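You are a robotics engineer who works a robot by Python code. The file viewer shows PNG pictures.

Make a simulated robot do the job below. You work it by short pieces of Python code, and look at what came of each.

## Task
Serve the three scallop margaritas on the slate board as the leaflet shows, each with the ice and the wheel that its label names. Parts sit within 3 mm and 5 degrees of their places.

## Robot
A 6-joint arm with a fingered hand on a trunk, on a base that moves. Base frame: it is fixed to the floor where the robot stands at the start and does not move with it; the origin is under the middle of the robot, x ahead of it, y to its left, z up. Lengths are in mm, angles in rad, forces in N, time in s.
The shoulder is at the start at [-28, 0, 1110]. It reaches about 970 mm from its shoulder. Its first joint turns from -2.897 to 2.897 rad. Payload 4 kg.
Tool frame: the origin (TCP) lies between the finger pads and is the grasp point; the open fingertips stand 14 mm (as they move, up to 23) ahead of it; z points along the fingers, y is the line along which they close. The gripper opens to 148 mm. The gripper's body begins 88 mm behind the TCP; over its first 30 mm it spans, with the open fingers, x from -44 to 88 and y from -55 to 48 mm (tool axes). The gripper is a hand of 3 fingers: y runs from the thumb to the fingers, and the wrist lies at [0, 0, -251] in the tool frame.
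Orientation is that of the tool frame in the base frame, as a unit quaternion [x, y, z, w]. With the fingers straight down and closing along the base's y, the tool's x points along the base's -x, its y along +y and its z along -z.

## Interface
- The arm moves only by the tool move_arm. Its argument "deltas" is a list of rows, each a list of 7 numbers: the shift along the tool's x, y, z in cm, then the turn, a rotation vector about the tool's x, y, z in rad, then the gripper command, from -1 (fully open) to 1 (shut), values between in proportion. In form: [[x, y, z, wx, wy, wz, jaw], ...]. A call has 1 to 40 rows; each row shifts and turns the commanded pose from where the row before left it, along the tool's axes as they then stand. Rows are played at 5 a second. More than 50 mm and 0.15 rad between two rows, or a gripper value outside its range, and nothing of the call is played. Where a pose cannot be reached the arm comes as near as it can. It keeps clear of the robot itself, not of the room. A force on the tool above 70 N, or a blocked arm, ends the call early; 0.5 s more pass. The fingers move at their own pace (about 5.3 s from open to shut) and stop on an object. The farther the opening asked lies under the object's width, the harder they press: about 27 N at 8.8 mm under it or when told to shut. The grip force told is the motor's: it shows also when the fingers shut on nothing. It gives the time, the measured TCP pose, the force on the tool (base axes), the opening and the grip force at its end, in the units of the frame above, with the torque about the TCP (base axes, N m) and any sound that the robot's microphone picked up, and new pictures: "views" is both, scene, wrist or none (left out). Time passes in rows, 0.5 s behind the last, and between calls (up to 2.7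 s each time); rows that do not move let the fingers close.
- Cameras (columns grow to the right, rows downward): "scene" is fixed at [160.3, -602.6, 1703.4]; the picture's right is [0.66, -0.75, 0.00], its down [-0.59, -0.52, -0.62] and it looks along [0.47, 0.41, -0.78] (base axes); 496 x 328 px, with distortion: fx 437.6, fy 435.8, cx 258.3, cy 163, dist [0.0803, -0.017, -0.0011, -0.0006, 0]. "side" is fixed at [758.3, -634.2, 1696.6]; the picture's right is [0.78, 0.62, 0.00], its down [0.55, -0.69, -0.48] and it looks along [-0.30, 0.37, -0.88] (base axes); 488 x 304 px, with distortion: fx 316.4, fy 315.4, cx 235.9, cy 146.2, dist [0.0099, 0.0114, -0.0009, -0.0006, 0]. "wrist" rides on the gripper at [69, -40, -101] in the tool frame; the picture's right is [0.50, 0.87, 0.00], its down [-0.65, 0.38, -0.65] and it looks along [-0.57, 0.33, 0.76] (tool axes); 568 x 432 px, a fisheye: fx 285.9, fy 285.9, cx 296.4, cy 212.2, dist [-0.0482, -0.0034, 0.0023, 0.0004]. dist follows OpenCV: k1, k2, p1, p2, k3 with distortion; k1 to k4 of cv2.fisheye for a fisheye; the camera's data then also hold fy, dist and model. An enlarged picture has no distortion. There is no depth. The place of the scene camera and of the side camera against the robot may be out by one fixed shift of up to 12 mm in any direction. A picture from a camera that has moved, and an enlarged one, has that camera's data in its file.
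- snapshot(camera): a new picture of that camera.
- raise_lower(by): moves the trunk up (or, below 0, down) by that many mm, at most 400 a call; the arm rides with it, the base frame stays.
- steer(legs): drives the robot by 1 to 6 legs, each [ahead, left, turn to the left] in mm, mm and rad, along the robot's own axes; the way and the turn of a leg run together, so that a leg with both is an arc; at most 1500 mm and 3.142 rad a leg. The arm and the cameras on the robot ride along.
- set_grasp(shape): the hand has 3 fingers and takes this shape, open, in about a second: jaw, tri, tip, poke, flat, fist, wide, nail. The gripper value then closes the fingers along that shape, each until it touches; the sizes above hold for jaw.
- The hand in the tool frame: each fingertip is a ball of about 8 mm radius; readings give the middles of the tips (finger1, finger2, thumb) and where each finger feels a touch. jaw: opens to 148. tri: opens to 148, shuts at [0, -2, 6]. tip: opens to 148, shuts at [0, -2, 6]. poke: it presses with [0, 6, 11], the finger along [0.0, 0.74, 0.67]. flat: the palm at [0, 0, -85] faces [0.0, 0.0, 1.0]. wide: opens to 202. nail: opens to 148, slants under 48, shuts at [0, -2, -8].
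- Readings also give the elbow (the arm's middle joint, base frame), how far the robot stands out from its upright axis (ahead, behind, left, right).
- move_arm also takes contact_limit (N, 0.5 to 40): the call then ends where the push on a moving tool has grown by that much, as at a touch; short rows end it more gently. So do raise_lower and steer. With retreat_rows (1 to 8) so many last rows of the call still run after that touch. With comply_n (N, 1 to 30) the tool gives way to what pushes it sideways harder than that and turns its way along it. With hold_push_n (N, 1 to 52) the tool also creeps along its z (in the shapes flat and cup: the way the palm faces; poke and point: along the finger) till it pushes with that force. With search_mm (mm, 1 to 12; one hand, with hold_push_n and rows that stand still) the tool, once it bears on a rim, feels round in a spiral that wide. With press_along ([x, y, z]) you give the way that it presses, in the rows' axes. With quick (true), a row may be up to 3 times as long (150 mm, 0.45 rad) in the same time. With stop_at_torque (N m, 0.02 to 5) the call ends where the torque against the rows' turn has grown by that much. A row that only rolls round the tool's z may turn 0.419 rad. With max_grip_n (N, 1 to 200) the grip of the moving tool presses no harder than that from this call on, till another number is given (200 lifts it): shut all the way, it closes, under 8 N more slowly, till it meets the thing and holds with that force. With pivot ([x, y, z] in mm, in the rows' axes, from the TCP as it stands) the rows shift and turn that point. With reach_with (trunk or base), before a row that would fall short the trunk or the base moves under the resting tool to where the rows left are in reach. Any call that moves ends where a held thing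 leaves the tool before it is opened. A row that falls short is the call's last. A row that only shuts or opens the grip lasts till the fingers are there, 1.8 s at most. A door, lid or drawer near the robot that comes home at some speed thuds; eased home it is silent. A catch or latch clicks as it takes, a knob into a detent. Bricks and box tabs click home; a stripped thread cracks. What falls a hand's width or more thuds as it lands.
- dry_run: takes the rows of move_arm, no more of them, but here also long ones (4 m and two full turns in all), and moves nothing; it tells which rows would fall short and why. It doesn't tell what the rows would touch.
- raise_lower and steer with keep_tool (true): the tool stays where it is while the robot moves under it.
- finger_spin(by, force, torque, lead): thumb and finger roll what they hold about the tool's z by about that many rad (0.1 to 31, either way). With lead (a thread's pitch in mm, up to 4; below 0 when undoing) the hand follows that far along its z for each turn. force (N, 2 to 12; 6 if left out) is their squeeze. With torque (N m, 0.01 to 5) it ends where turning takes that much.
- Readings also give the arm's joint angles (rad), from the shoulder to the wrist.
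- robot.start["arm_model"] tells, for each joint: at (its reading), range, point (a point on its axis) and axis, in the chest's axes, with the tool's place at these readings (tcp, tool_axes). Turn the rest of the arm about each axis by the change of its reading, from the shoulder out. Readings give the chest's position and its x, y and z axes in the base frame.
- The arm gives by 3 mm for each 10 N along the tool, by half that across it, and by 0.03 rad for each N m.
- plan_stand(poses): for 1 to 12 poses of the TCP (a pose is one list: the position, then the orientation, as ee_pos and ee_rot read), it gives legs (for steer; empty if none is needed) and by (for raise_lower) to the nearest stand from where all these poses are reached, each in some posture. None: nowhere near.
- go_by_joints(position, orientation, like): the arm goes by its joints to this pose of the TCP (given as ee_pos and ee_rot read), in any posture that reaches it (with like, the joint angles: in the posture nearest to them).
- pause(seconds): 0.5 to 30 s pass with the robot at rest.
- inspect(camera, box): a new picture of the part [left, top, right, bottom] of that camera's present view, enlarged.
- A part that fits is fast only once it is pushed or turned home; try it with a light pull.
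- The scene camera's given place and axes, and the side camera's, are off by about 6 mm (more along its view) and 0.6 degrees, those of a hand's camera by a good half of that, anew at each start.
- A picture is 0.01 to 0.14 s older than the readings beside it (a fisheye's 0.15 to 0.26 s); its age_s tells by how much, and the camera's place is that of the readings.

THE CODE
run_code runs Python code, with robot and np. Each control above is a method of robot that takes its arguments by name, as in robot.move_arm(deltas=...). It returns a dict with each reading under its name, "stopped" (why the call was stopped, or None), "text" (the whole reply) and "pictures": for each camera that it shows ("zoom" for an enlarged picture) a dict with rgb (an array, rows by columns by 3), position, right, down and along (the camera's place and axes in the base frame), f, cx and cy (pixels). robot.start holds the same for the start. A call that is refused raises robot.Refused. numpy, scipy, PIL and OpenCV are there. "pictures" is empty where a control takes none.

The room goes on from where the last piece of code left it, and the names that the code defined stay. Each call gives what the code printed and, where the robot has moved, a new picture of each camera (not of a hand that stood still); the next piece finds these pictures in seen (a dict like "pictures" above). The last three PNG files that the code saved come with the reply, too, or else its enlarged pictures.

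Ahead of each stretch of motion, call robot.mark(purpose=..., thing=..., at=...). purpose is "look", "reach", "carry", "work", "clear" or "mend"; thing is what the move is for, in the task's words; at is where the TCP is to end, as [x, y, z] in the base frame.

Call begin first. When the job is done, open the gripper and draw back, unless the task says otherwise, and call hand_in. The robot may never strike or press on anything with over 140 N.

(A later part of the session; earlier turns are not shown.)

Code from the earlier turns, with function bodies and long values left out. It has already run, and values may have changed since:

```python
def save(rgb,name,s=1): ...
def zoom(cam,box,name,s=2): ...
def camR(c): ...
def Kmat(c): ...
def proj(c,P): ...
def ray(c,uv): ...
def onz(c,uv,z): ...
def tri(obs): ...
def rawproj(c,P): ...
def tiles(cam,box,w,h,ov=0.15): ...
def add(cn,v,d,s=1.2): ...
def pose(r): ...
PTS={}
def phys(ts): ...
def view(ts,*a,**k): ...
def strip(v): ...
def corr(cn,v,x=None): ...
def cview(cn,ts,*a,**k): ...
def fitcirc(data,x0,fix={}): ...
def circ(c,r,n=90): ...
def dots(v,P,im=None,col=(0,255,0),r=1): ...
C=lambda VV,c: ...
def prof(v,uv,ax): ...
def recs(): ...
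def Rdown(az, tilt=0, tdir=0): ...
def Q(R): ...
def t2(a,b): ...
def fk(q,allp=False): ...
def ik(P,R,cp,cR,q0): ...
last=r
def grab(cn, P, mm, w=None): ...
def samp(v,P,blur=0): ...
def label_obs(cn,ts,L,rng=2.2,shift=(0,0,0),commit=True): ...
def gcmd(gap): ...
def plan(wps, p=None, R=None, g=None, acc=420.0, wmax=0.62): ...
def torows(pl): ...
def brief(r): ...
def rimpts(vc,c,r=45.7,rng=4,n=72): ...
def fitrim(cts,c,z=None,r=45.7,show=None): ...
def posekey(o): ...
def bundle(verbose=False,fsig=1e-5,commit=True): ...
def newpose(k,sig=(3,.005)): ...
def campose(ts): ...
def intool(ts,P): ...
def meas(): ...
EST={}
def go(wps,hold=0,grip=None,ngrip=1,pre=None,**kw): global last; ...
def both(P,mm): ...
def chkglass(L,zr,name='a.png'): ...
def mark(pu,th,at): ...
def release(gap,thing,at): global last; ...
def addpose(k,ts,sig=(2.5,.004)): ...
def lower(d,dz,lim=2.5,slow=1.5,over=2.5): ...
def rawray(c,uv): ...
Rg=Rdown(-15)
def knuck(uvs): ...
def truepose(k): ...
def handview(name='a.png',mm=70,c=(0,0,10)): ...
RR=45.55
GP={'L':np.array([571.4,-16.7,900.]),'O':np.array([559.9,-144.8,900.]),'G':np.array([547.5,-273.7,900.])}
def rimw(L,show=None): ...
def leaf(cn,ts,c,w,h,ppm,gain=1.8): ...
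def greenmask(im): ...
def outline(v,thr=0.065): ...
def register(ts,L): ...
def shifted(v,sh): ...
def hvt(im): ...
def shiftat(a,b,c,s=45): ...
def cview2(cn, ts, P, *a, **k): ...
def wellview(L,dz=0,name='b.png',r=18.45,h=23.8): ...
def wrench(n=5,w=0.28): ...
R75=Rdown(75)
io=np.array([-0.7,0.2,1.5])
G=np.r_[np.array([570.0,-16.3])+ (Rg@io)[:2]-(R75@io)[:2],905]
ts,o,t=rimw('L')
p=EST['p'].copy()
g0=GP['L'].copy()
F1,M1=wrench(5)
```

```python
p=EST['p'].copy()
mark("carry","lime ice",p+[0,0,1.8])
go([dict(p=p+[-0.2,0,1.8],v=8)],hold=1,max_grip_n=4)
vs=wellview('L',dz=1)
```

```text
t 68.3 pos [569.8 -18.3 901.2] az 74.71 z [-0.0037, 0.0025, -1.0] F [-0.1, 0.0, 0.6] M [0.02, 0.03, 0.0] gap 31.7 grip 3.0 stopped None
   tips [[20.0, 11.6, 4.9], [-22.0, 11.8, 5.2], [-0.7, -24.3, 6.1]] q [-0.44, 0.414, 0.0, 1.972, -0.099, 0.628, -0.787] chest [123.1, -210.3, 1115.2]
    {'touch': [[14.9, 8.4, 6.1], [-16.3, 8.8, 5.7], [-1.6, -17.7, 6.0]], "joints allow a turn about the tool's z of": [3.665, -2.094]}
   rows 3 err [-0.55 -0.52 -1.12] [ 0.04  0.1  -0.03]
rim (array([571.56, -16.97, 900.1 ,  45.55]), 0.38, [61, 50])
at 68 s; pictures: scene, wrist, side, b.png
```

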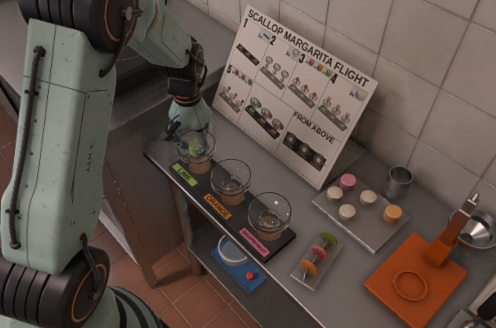

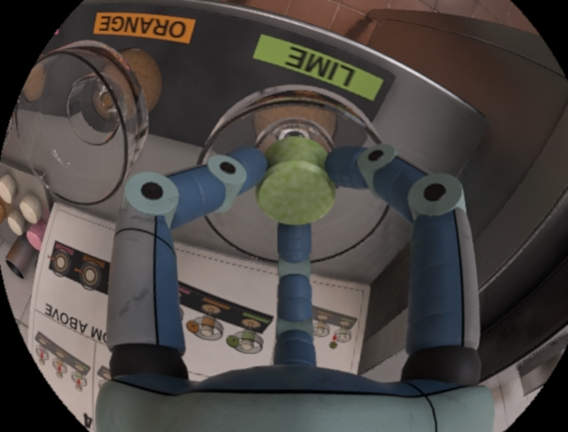

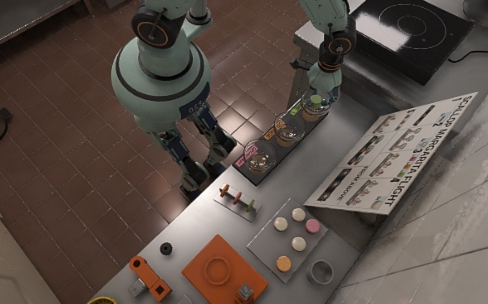

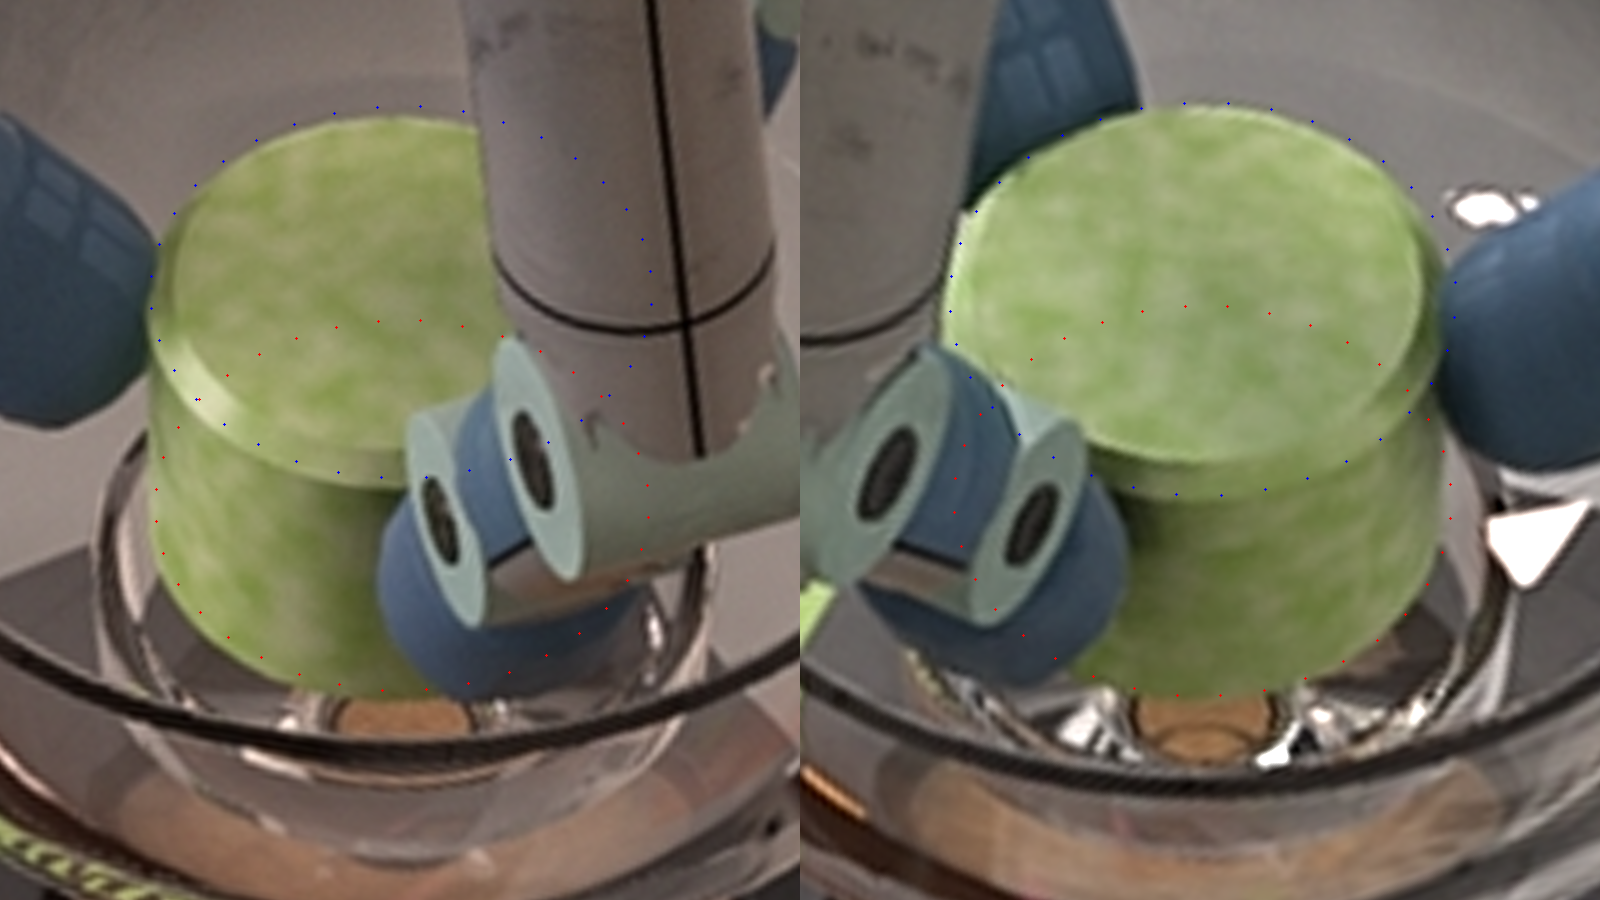

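```python
release(42,"lime ice",EST['p'])
print(last['text'])
vs=wellview('L',dz=-15)
v,vt=handview(c=(0,0,20))
```

```text
t 69.6 pos [570.5 -18.2 902. ] az 74.71 z [-0.0037, 0.0025, -1.0] F [-0.3, -0.7, 2.1] M [0.0, -0.02, 0.03] gap 42.7 grip 0.0 stopped None
   tips [[23.5, 14.4, 7.0], [-26.2, 13.7, 5.8], [-0.7, -28.7, 6.3]] q [-0.44, 0.414, 0.0, 1.972, -0.099, 0.628, -0.789] chest [123.0, -210.4, 1115.2]
    {'mean force': [0.09, -0.45, 1.14], 'touch': [[38.7, 22.5, 0.3], [-40.9, 22.4, 0.0], [0.0, -41.6, -2.5]], "joints allow a turn about the tool's z of": [3.665, -2.094]}
t: 69.6
ee_pos: [570.5, -18.2, 902.0]
ee_rot: [0.133, 0.991, 0.001, -0.002]
contact_force: [-0.3, -0.7, 2.1]
mean force: [0.09, -0.45, 1.14]
moment: [0.0, -0.02, 0.03]
finger_gap: 42.7
gripper_force: 0.0
shape: jaw
fingertips: [[23.5, 14.4, 7.0], [-26.2, 13.7, 5.8], [-0.7, -28.7, 6.3]]
touch: [[38.7, 22.5, 0.3], [-40.9, 22.4, 0.0], [0.0, -41.6, -2.5]]
joint angles: [-0.44, 0.414, 0.0, 1.972, -0.099, 0.628, -0.789]
elbow: [364.8, -130.7, 1407.4]
joints allow a turn about the tool's z of: [3.665, -2.094]
trunk travel left (down, up): [-261.0, 56.0]
robot x, y, heading: [177.7, -213.4, -0.006]
stands out: [458.0, 287.0, 359.0, 260.0]
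chest position: [123.0, -210.4, 1115.2]
chest axes: [[0.9894, 0.0001, -0.1453], [0.0, 1.0, 0.0001], [0.1453, -0.0001, 0.9894]]
rim (array([571.8 , -14.33, 900.1 ,  45.55]), 0.58, [57, 44])
at 70 s; pictures: scene, wrist, side, b.png, a.png
```

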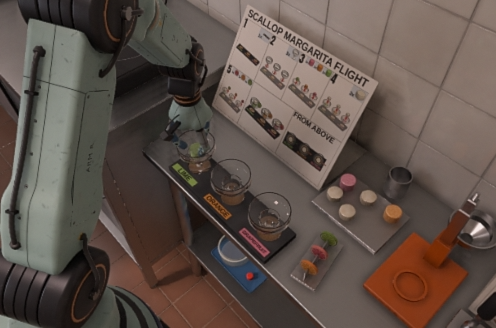

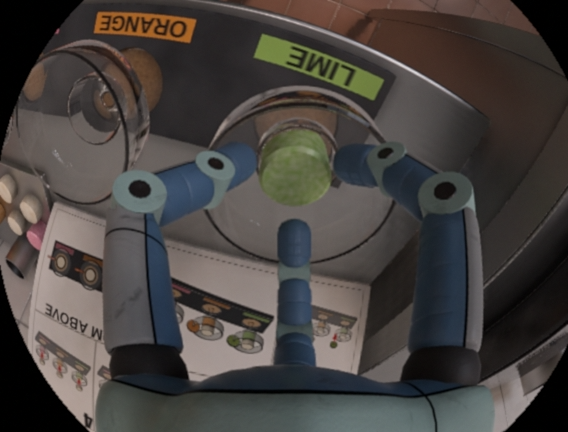

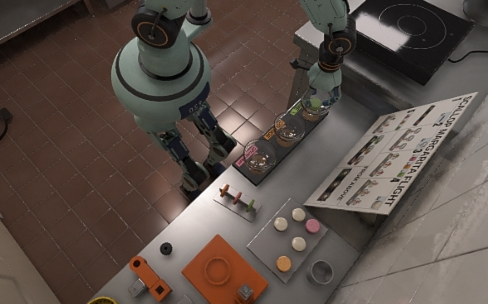

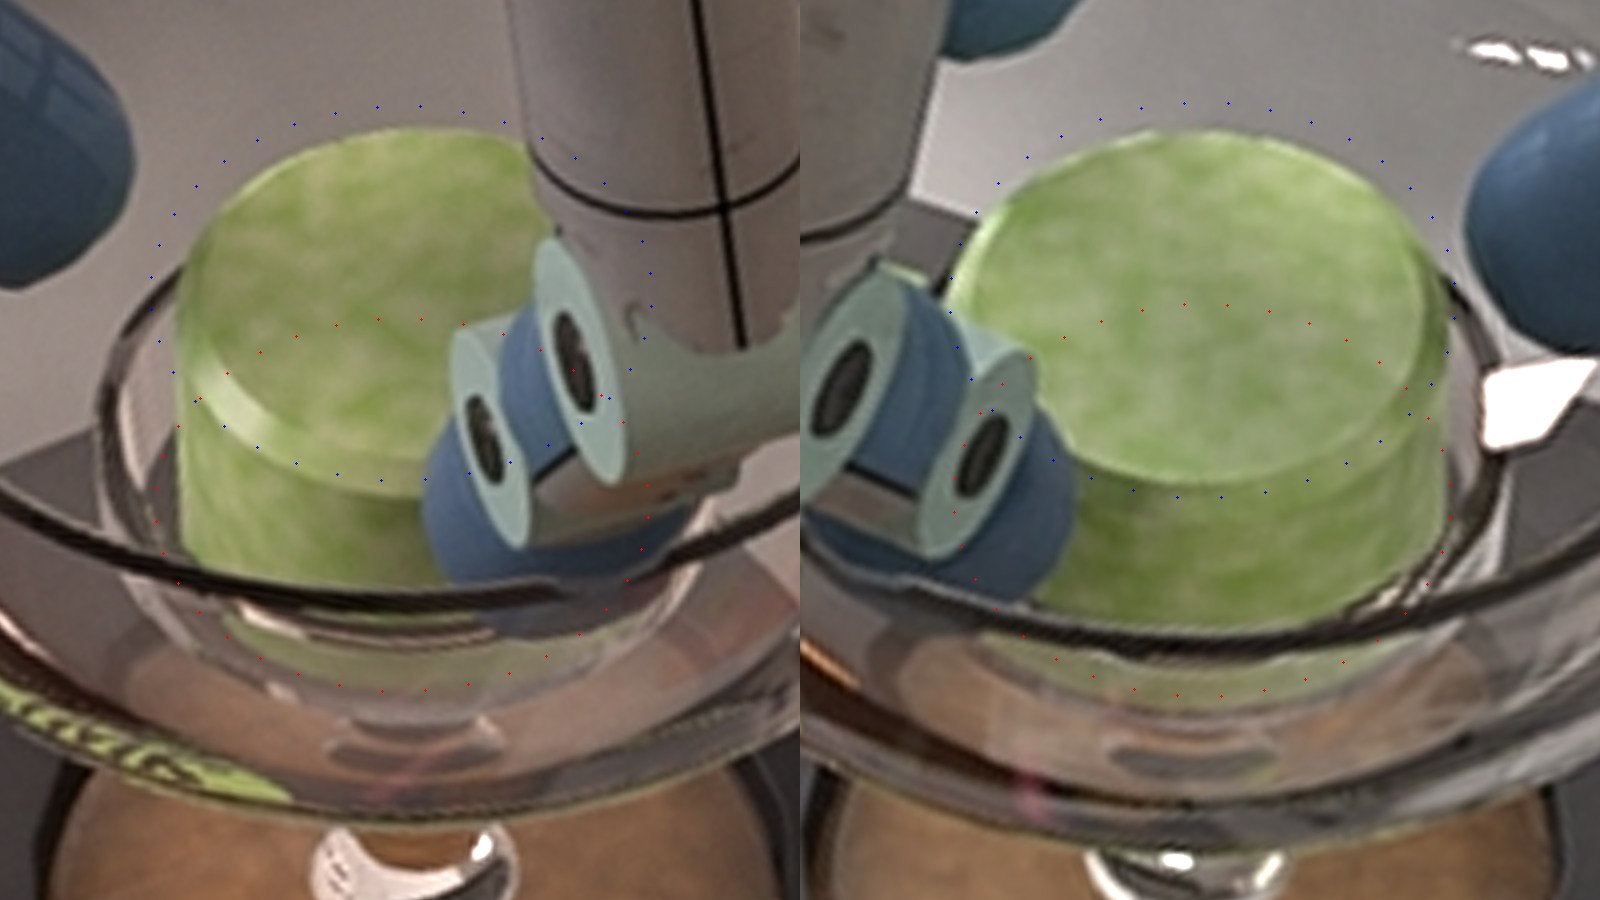

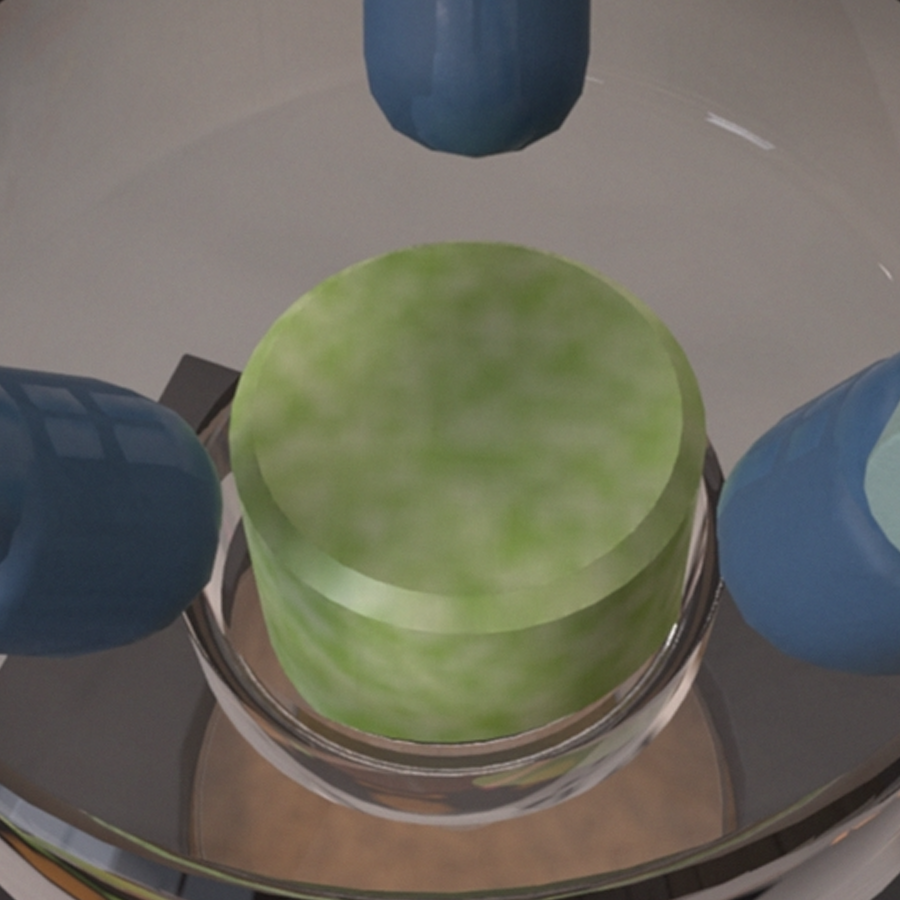

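```python
p=EST['p'].copy();R45=Rdown(45)
G=np.r_[PTS['IO'][:2]+[0.5,-1.3],843.3]
mark("clear","lime ice",p+[0,0,6])
go([dict(p=p+[0,0,6],v=12)])
p=EST['p'].copy()
mark("reach","orange ice",G)
go([dict(p=[p[0],p[1],945],v=140,b=24),dict(p=[690,-340,945],R=Rdown(55),g=gcmd(50),v=230,b=60),dict(p=[G[0],G[1],915],R=R45,v=200,b=36),dict(p=G,v=90)],hold=1)
v,vt=handview();save(dots(vt,circ([0,0,-5],18.3,36)),'a.png')
cts=both(GP['L']-[0,0,30],170);o=fitrim(cts,[571.5,-17,900],r=RR);print(o)
save(np.hstack([dots(x,circ(o[0][:3]-[0,0,17],18.45,36),col=(255,0,0)) for x in [cview2(cn,t_,o[0][:3]-[0,0,30],130,(800,800),gain=1.8) for cn,t_ in cts]]),'b.png')
```

```text
t 70.7 pos [569.9 -17.5 907.5] az 74.71 z [-0.0037, 0.0025, -1.0] F [0.3, -0.6, 0.2] M [0.0, -0.01, 0.02] gap 43.3 grip 0.0 stopped None
   tips [[27.1, 15.3, 7.1], [-28.2, 15.6, 5.5], [-0.7, -28.7, 6.3]] q [-0.442, 0.401, 0.0, 1.969, -0.098, 0.644, -0.789] chest [123.1, -210.3, 1115.2]
    {"joints allow a turn about the tool's z of": [3.665, -2.094]}
   rows 3 err [ 0.35  0.58 -0.39] [ 0.01  0.07 -0.06]
t 74.9 pos [ 767.1 -461.8  843.9] az 45.33 z [0.0003, -0.0045, -1.0] F [0.5, 0.6, -0.1] M [-0.03, -0.01, -0.01] gap 49.2 grip 0.0 stopped None
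   tips [[28.2, 15.9, 6.0], [-28.2, 15.6, 5.5], [-0.4, -32.9, 6.7]] q [0.389, 0.967, 0.0, 1.026, 0.059, 1.011, -1.208] chest [123.2, -210.3, 1115.2]
    {"joints allow a turn about the tool's z of": [4.189, -1.745]}
   rows 20 err [ 0.38  0.28 -0.04] [-0.29 -0.01  0.34]
(array([571.47, -16.64, 900.27,  45.55]), 0.31, [30, 71])
at 75 s; pictures: scene, wrist, side, a.png, b.png
```

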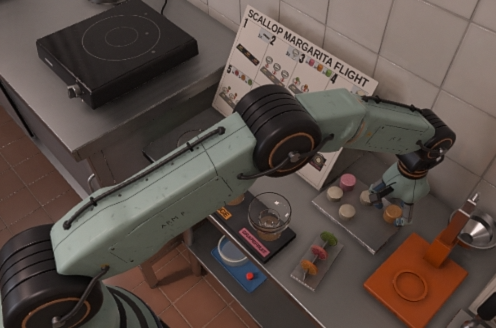

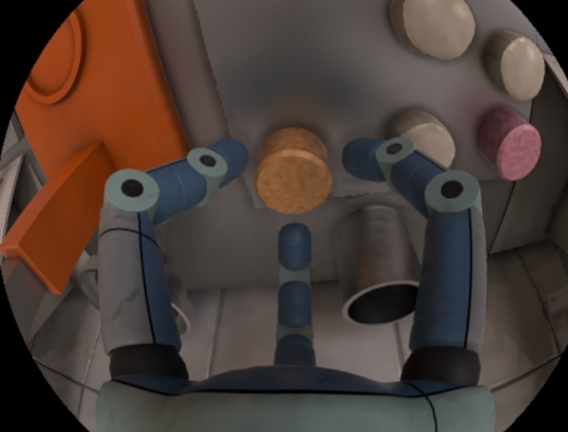

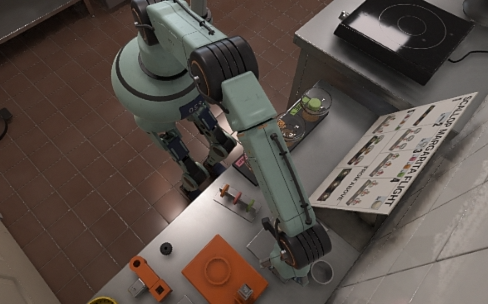

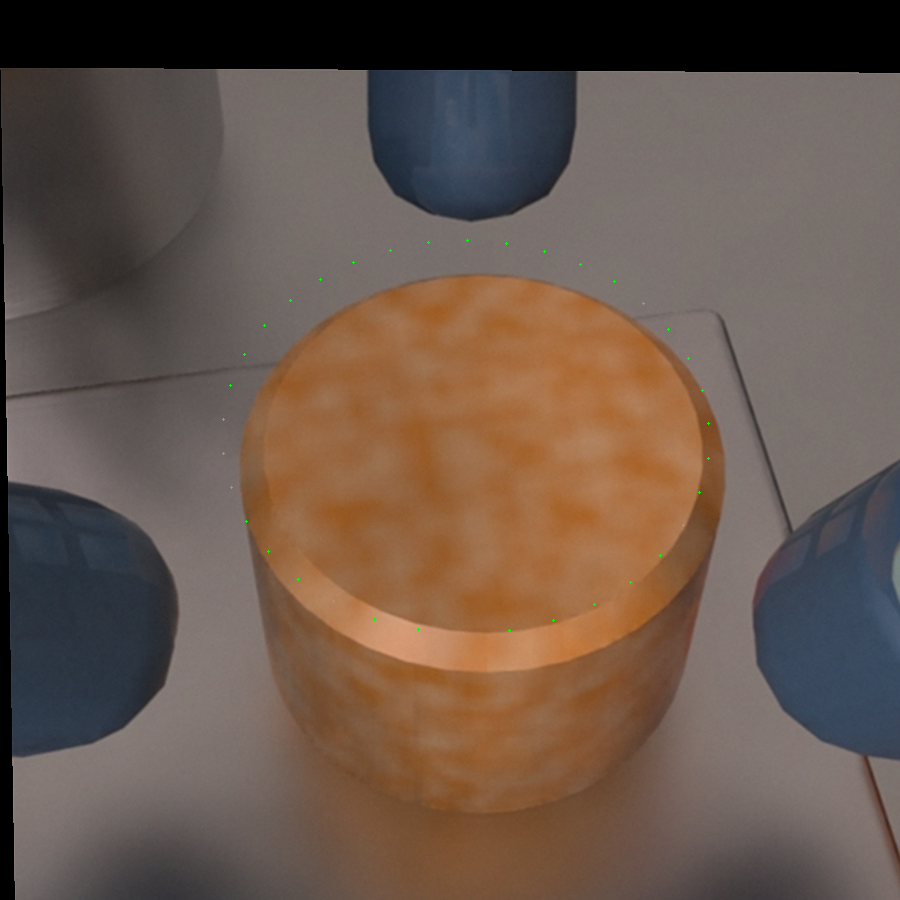

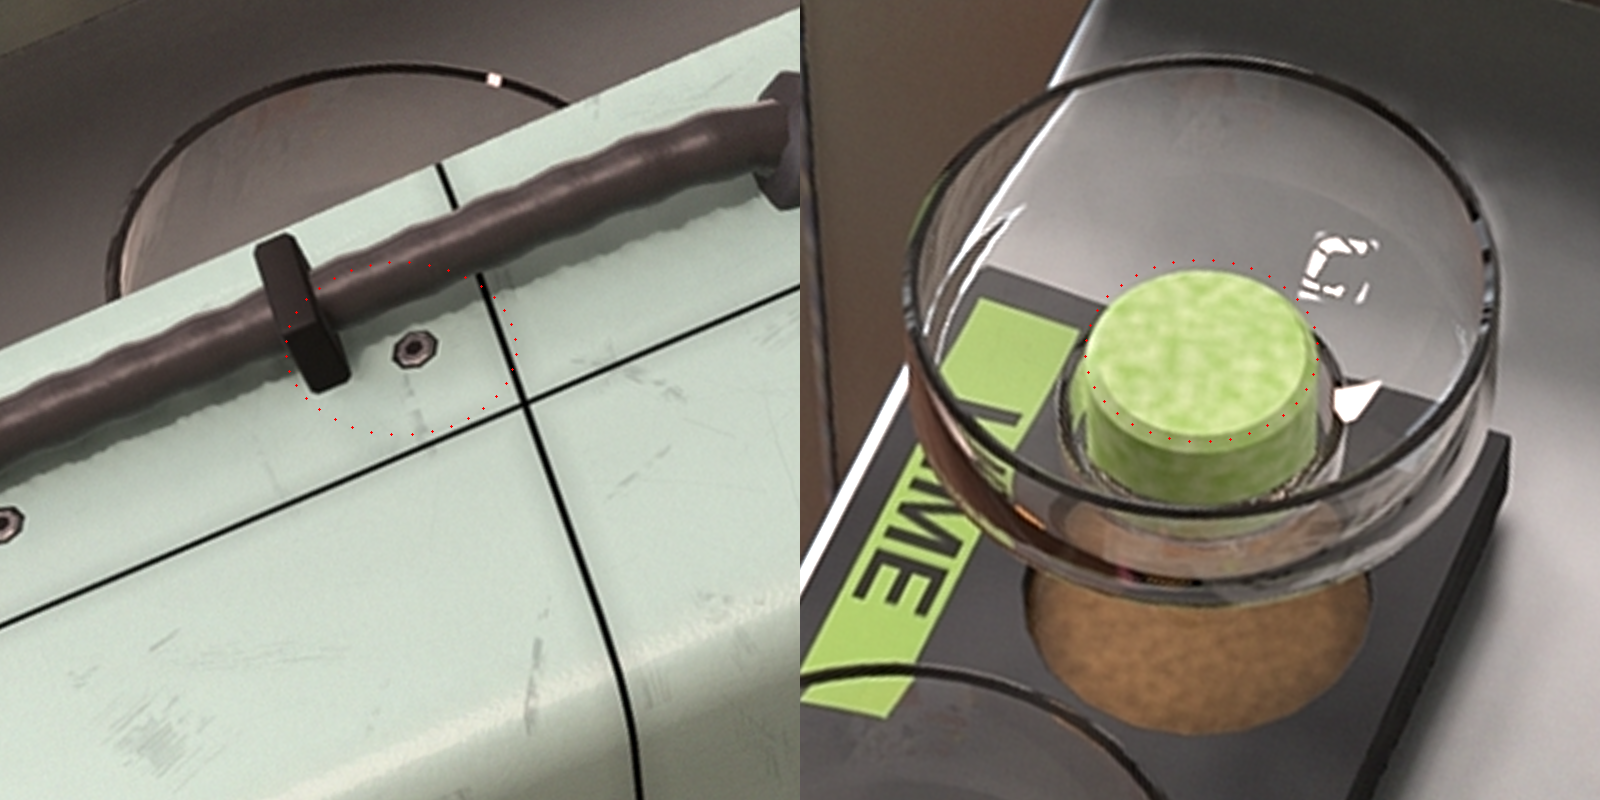

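```python
f=fitcirc([(vt,[(240,468),(725,468),(483,671)])],[0,0,-5,18.3],{3:18.3})[0][:3]*[1,-1,-1];print(f)
TO=tiles('wrist',[330,0,568,340],130,130);addpose('O',TO,(1.2,.003))
tsS=grab('scene',G,110);vS=cview2('scene',tsS,G,100,(900,800),gain=1.7)
p,R=EST['p'],EST['R']
save(dots(vS,p+np.array(last['fingertips'])@R.T,dots(vS,circ(PTS['IO']-[0,0,2],18.5,36),col=(255,0,0)),r=3),'a.png')
VO=view(TO,[765,-350,835],170,(1100,900),gain=1.7);save(dots(corr('wrist',VO),np.array(list(PTS.values())),r=2),'b.png');print(PTS['IO'],p)
```

```text
[ 0.99 -2.08  6.92]
[ 766.17 -460.49  839.53] [ 766.8  -461.7   843.29]
at 75 s; pictures: a.png, b.png
```

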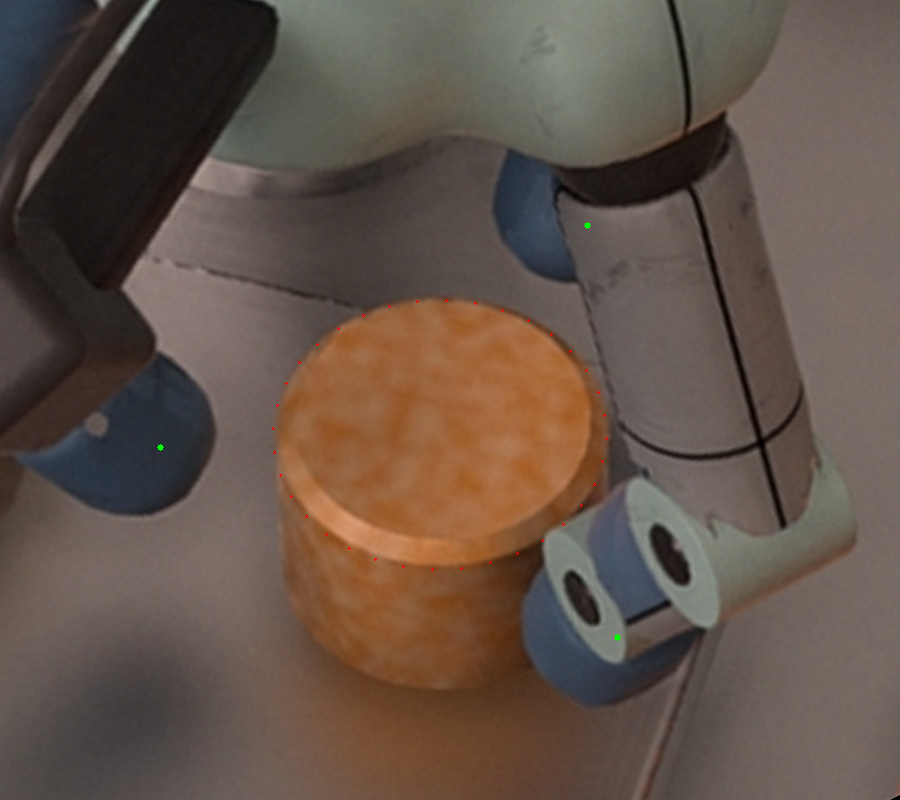

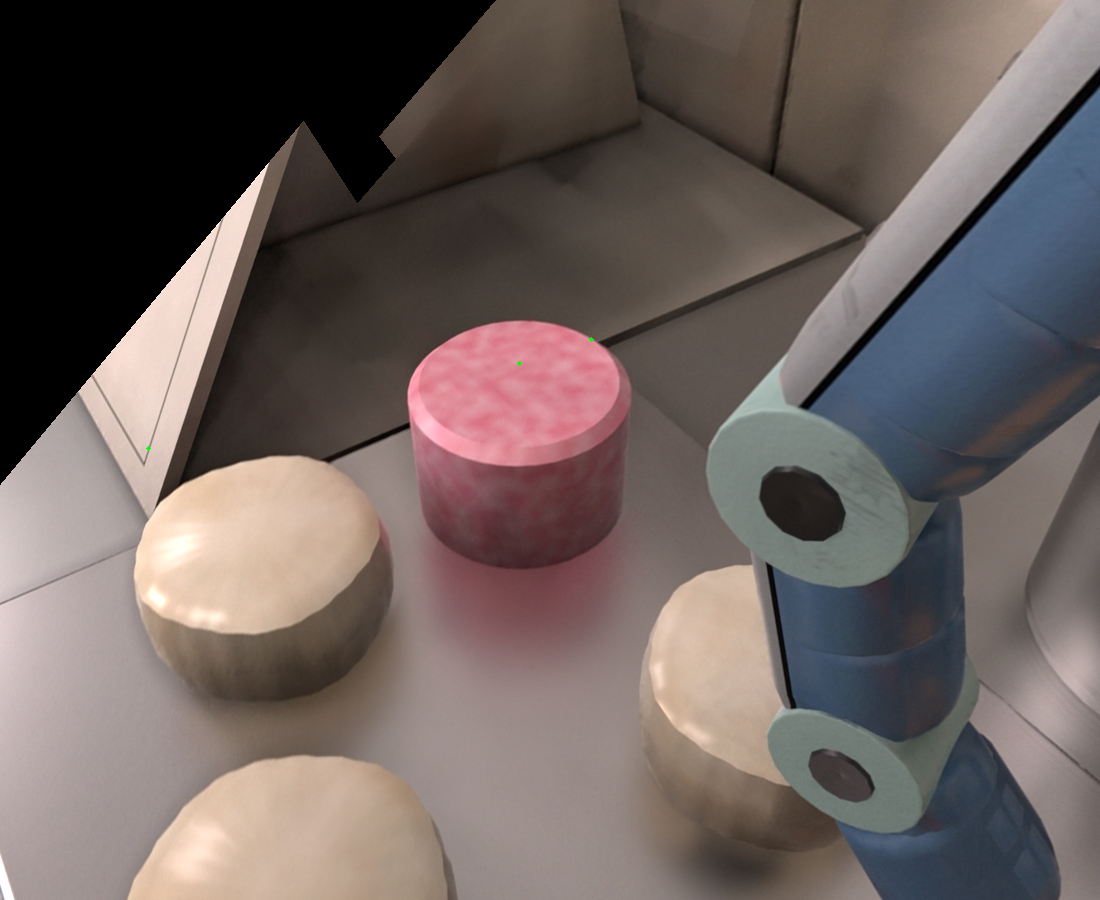

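```python
G=EST['p']+EST['R']@np.array([1.0,-1.9,2.4])
mark("reach","orange ice",G)
go([dict(p=G,g=gcmd(45),v=20)],grip=1,ngrip=2,max_grip_n=5)
v,vt=handview();save(dots(vt,circ([0,0,-4.6],18.3,36)),'a.png')
```

```text
t 76.8 pos [ 766.3 -462.6  841.1] az 45.33 z [0.0003, -0.0045, -1.0] F [-0.3, -0.3, -0.3] M [-0.02, 0.06, 0.01] gap 32.2 grip 3.9 stopped None
   tips [[21.0, 12.5, 6.0], [-21.4, 11.7, 5.6], [-0.1, -24.3, 5.8]] q [0.391, 0.965, 0.0, 1.038, 0.059, 1.0, -1.21] chest [123.1, -210.3, 1115.2]
    {'mean force': [-0.08, 0.19, -0.44], 'touch': [[15.4, 9.4, 6.1], [-16.0, 9.0, 6.6], [1.4, -18.9, 5.9]], "joints allow a turn about the tool's z of": [4.189, -1.745]}
   rows 4 err [ 1.3  -0.65  0.75] [-0.23 -0.05  0.15]
at 77 s; pictures: scene, wrist, side, a.png
```

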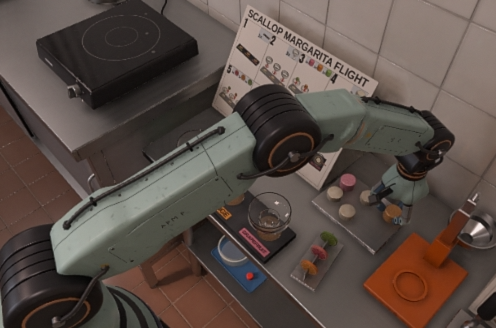

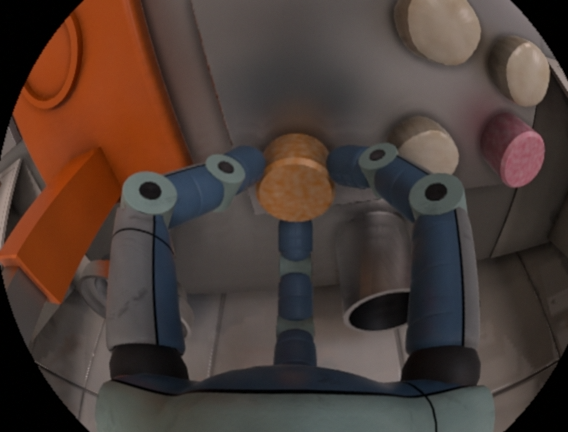

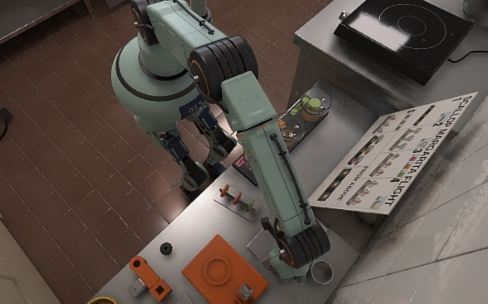

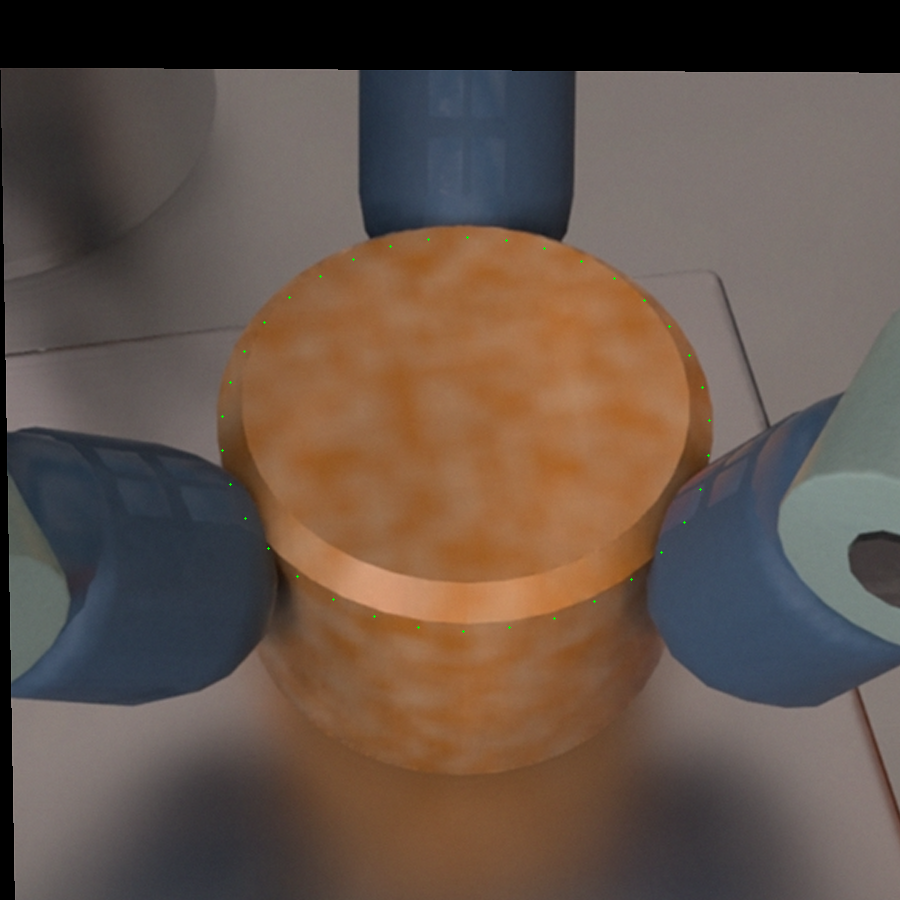

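```python
GP['L']=np.array([571.47,-16.64,900.1])
p=EST['p'].copy();G=np.r_[GP['O'][:2]+[-1.0,0],906.5]
mark("carry","orange ice",G-[0,0,3.5])
go([dict(p=p+[0,0,10],v=60,b=0),dict(p=[p[0],p[1],955],v=180,b=70),dict(p=[G[0],G[1],960],v=220,b=26),dict(p=G,v=80)],hold=1)
ts,o,t=rimw('O')
vs=wellview('O',dz=t[2]-1.5)
v,vt=handview();save(dots(vt,circ([0.1,0.1,-3.5],18.3,36)),'a.png')
```

```text
t 81.1 pos [ 559.9 -144.2  907.1] az 45.18 z [-0.0034, -0.0029, -1.0] F [-0.4, -0.1, -1.2] M [0.03, -0.03, 0.0] gap 32.5 grip 3.5 stopped None
   tips [[21.0, 12.5, 6.0], [-21.4, 11.7, 5.6], [-0.1, -24.3, 5.8]] q [-0.164, 0.309, 0.0, 2.129, -0.049, 0.564, -0.585] chest [123.1, -210.3, 1115.2]
    {'touch': [[16.3, 9.2, 6.3], [-15.9, 8.9, 6.1], [1.0, -17.5, 5.7]], "joints allow a turn about the tool's z of": [3.491, -2.443]}
   rows 19 err [0.58 0.27 0.51] [0.   0.17 0.06]
rim (array([ 558.31, -145.76,  901.34,   45.55]), 0.28, [54]) in tool [-0.09 -1.14  5.59]
rim (array([ 559.98, -144.92,  900.1 ,   45.55]), 0.36, [56, 44])
at 81 s; pictures: scene, wrist, side, b.png, a.png
```

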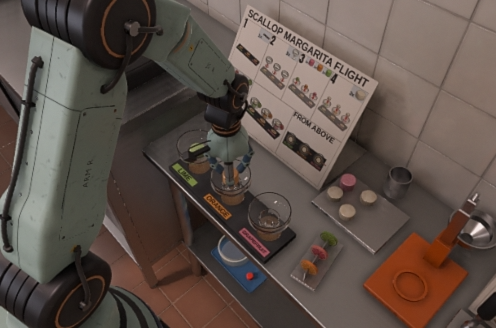

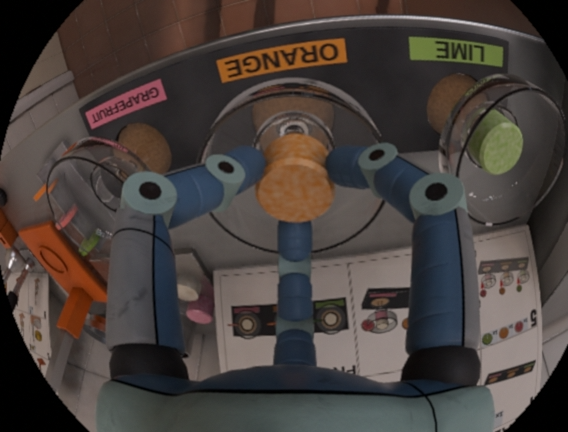

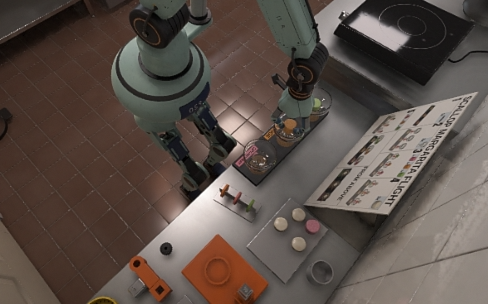

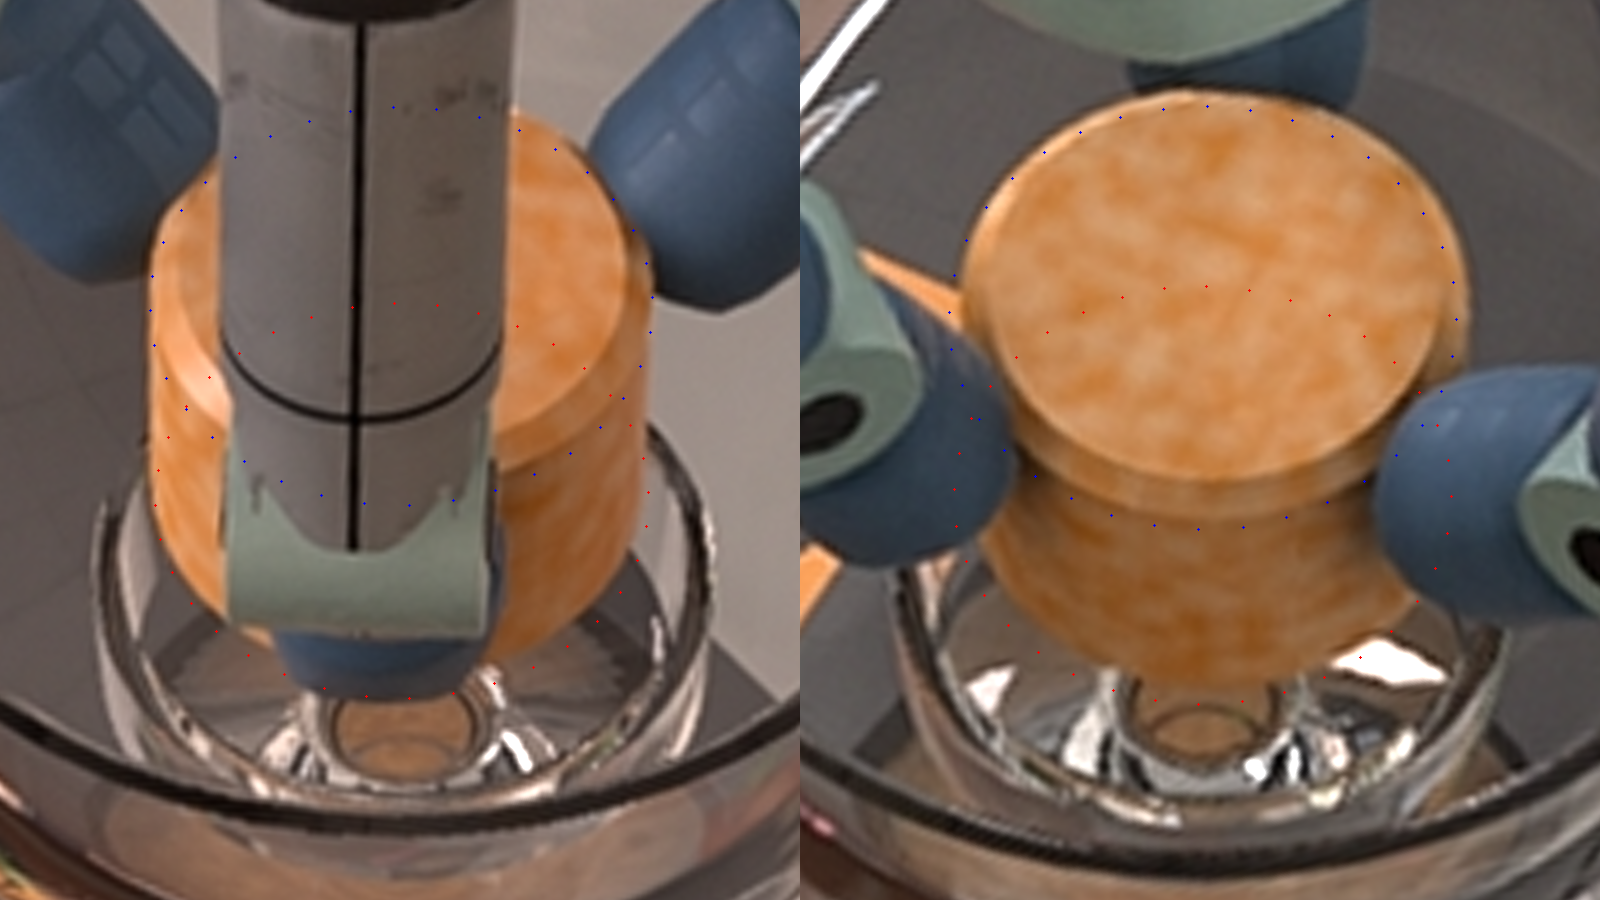

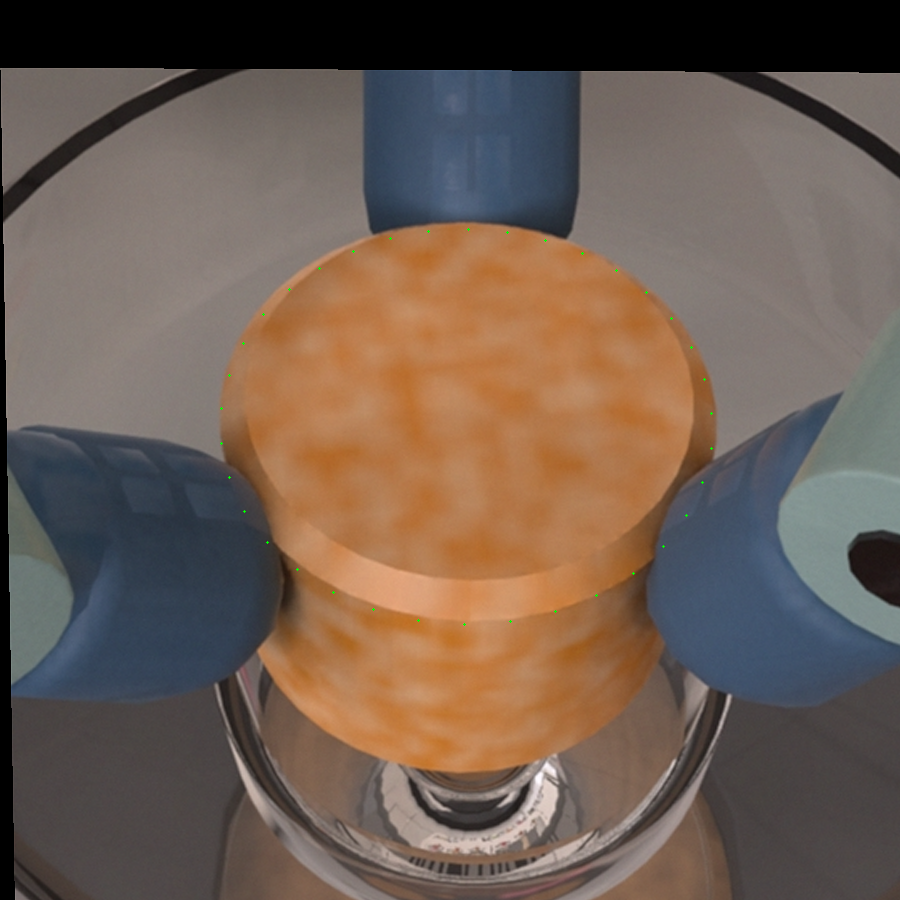

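```python
p=EST['p'].copy()
go([dict(p=p+[-0.7,-1.25,-3.4],v=14)],contact_limit=2.5)
ts,o,t=rimw('O')
vs=wellview('O',dz=t[2]-1.3)
```

```text
t 81.9 pos [ 559.8 -146.4  904.3] az 45.18 z [-0.0034, -0.0029, -1.0] F [0.8, -0.1, 0.1] M [-0.03, -0.02, 0.02] gap 32.6 grip 3.5 stopped None
   tips [[22.5, 11.8, 6.1], [-21.4, 11.7, 5.6], [-0.1, -24.3, 5.8]] q [-0.162, 0.314, 0.0, 2.133, -0.049, 0.555, -0.588] chest [123.1, -210.3, 1115.2]
    {'touch': [[17.5, 8.9, 5.9], [-15.6, 8.4, 6.2], [1.7, -18.2, 6.6]], "joints allow a turn about the tool's z of": [3.491, -2.443]}
   rows 2 err [1.09 0.25 0.01] [-0.01  0.1   0.01]
rim (array([ 558.79, -144.08,  899.14,   45.55]), 0.27, [50]) in tool [0.94 0.39 3.13]
rim (array([ 560.02, -144.95,  900.1 ,   45.55]), 0.35, [53, 39])
at 82 s; pictures: scene, wrist, side, b.png
```

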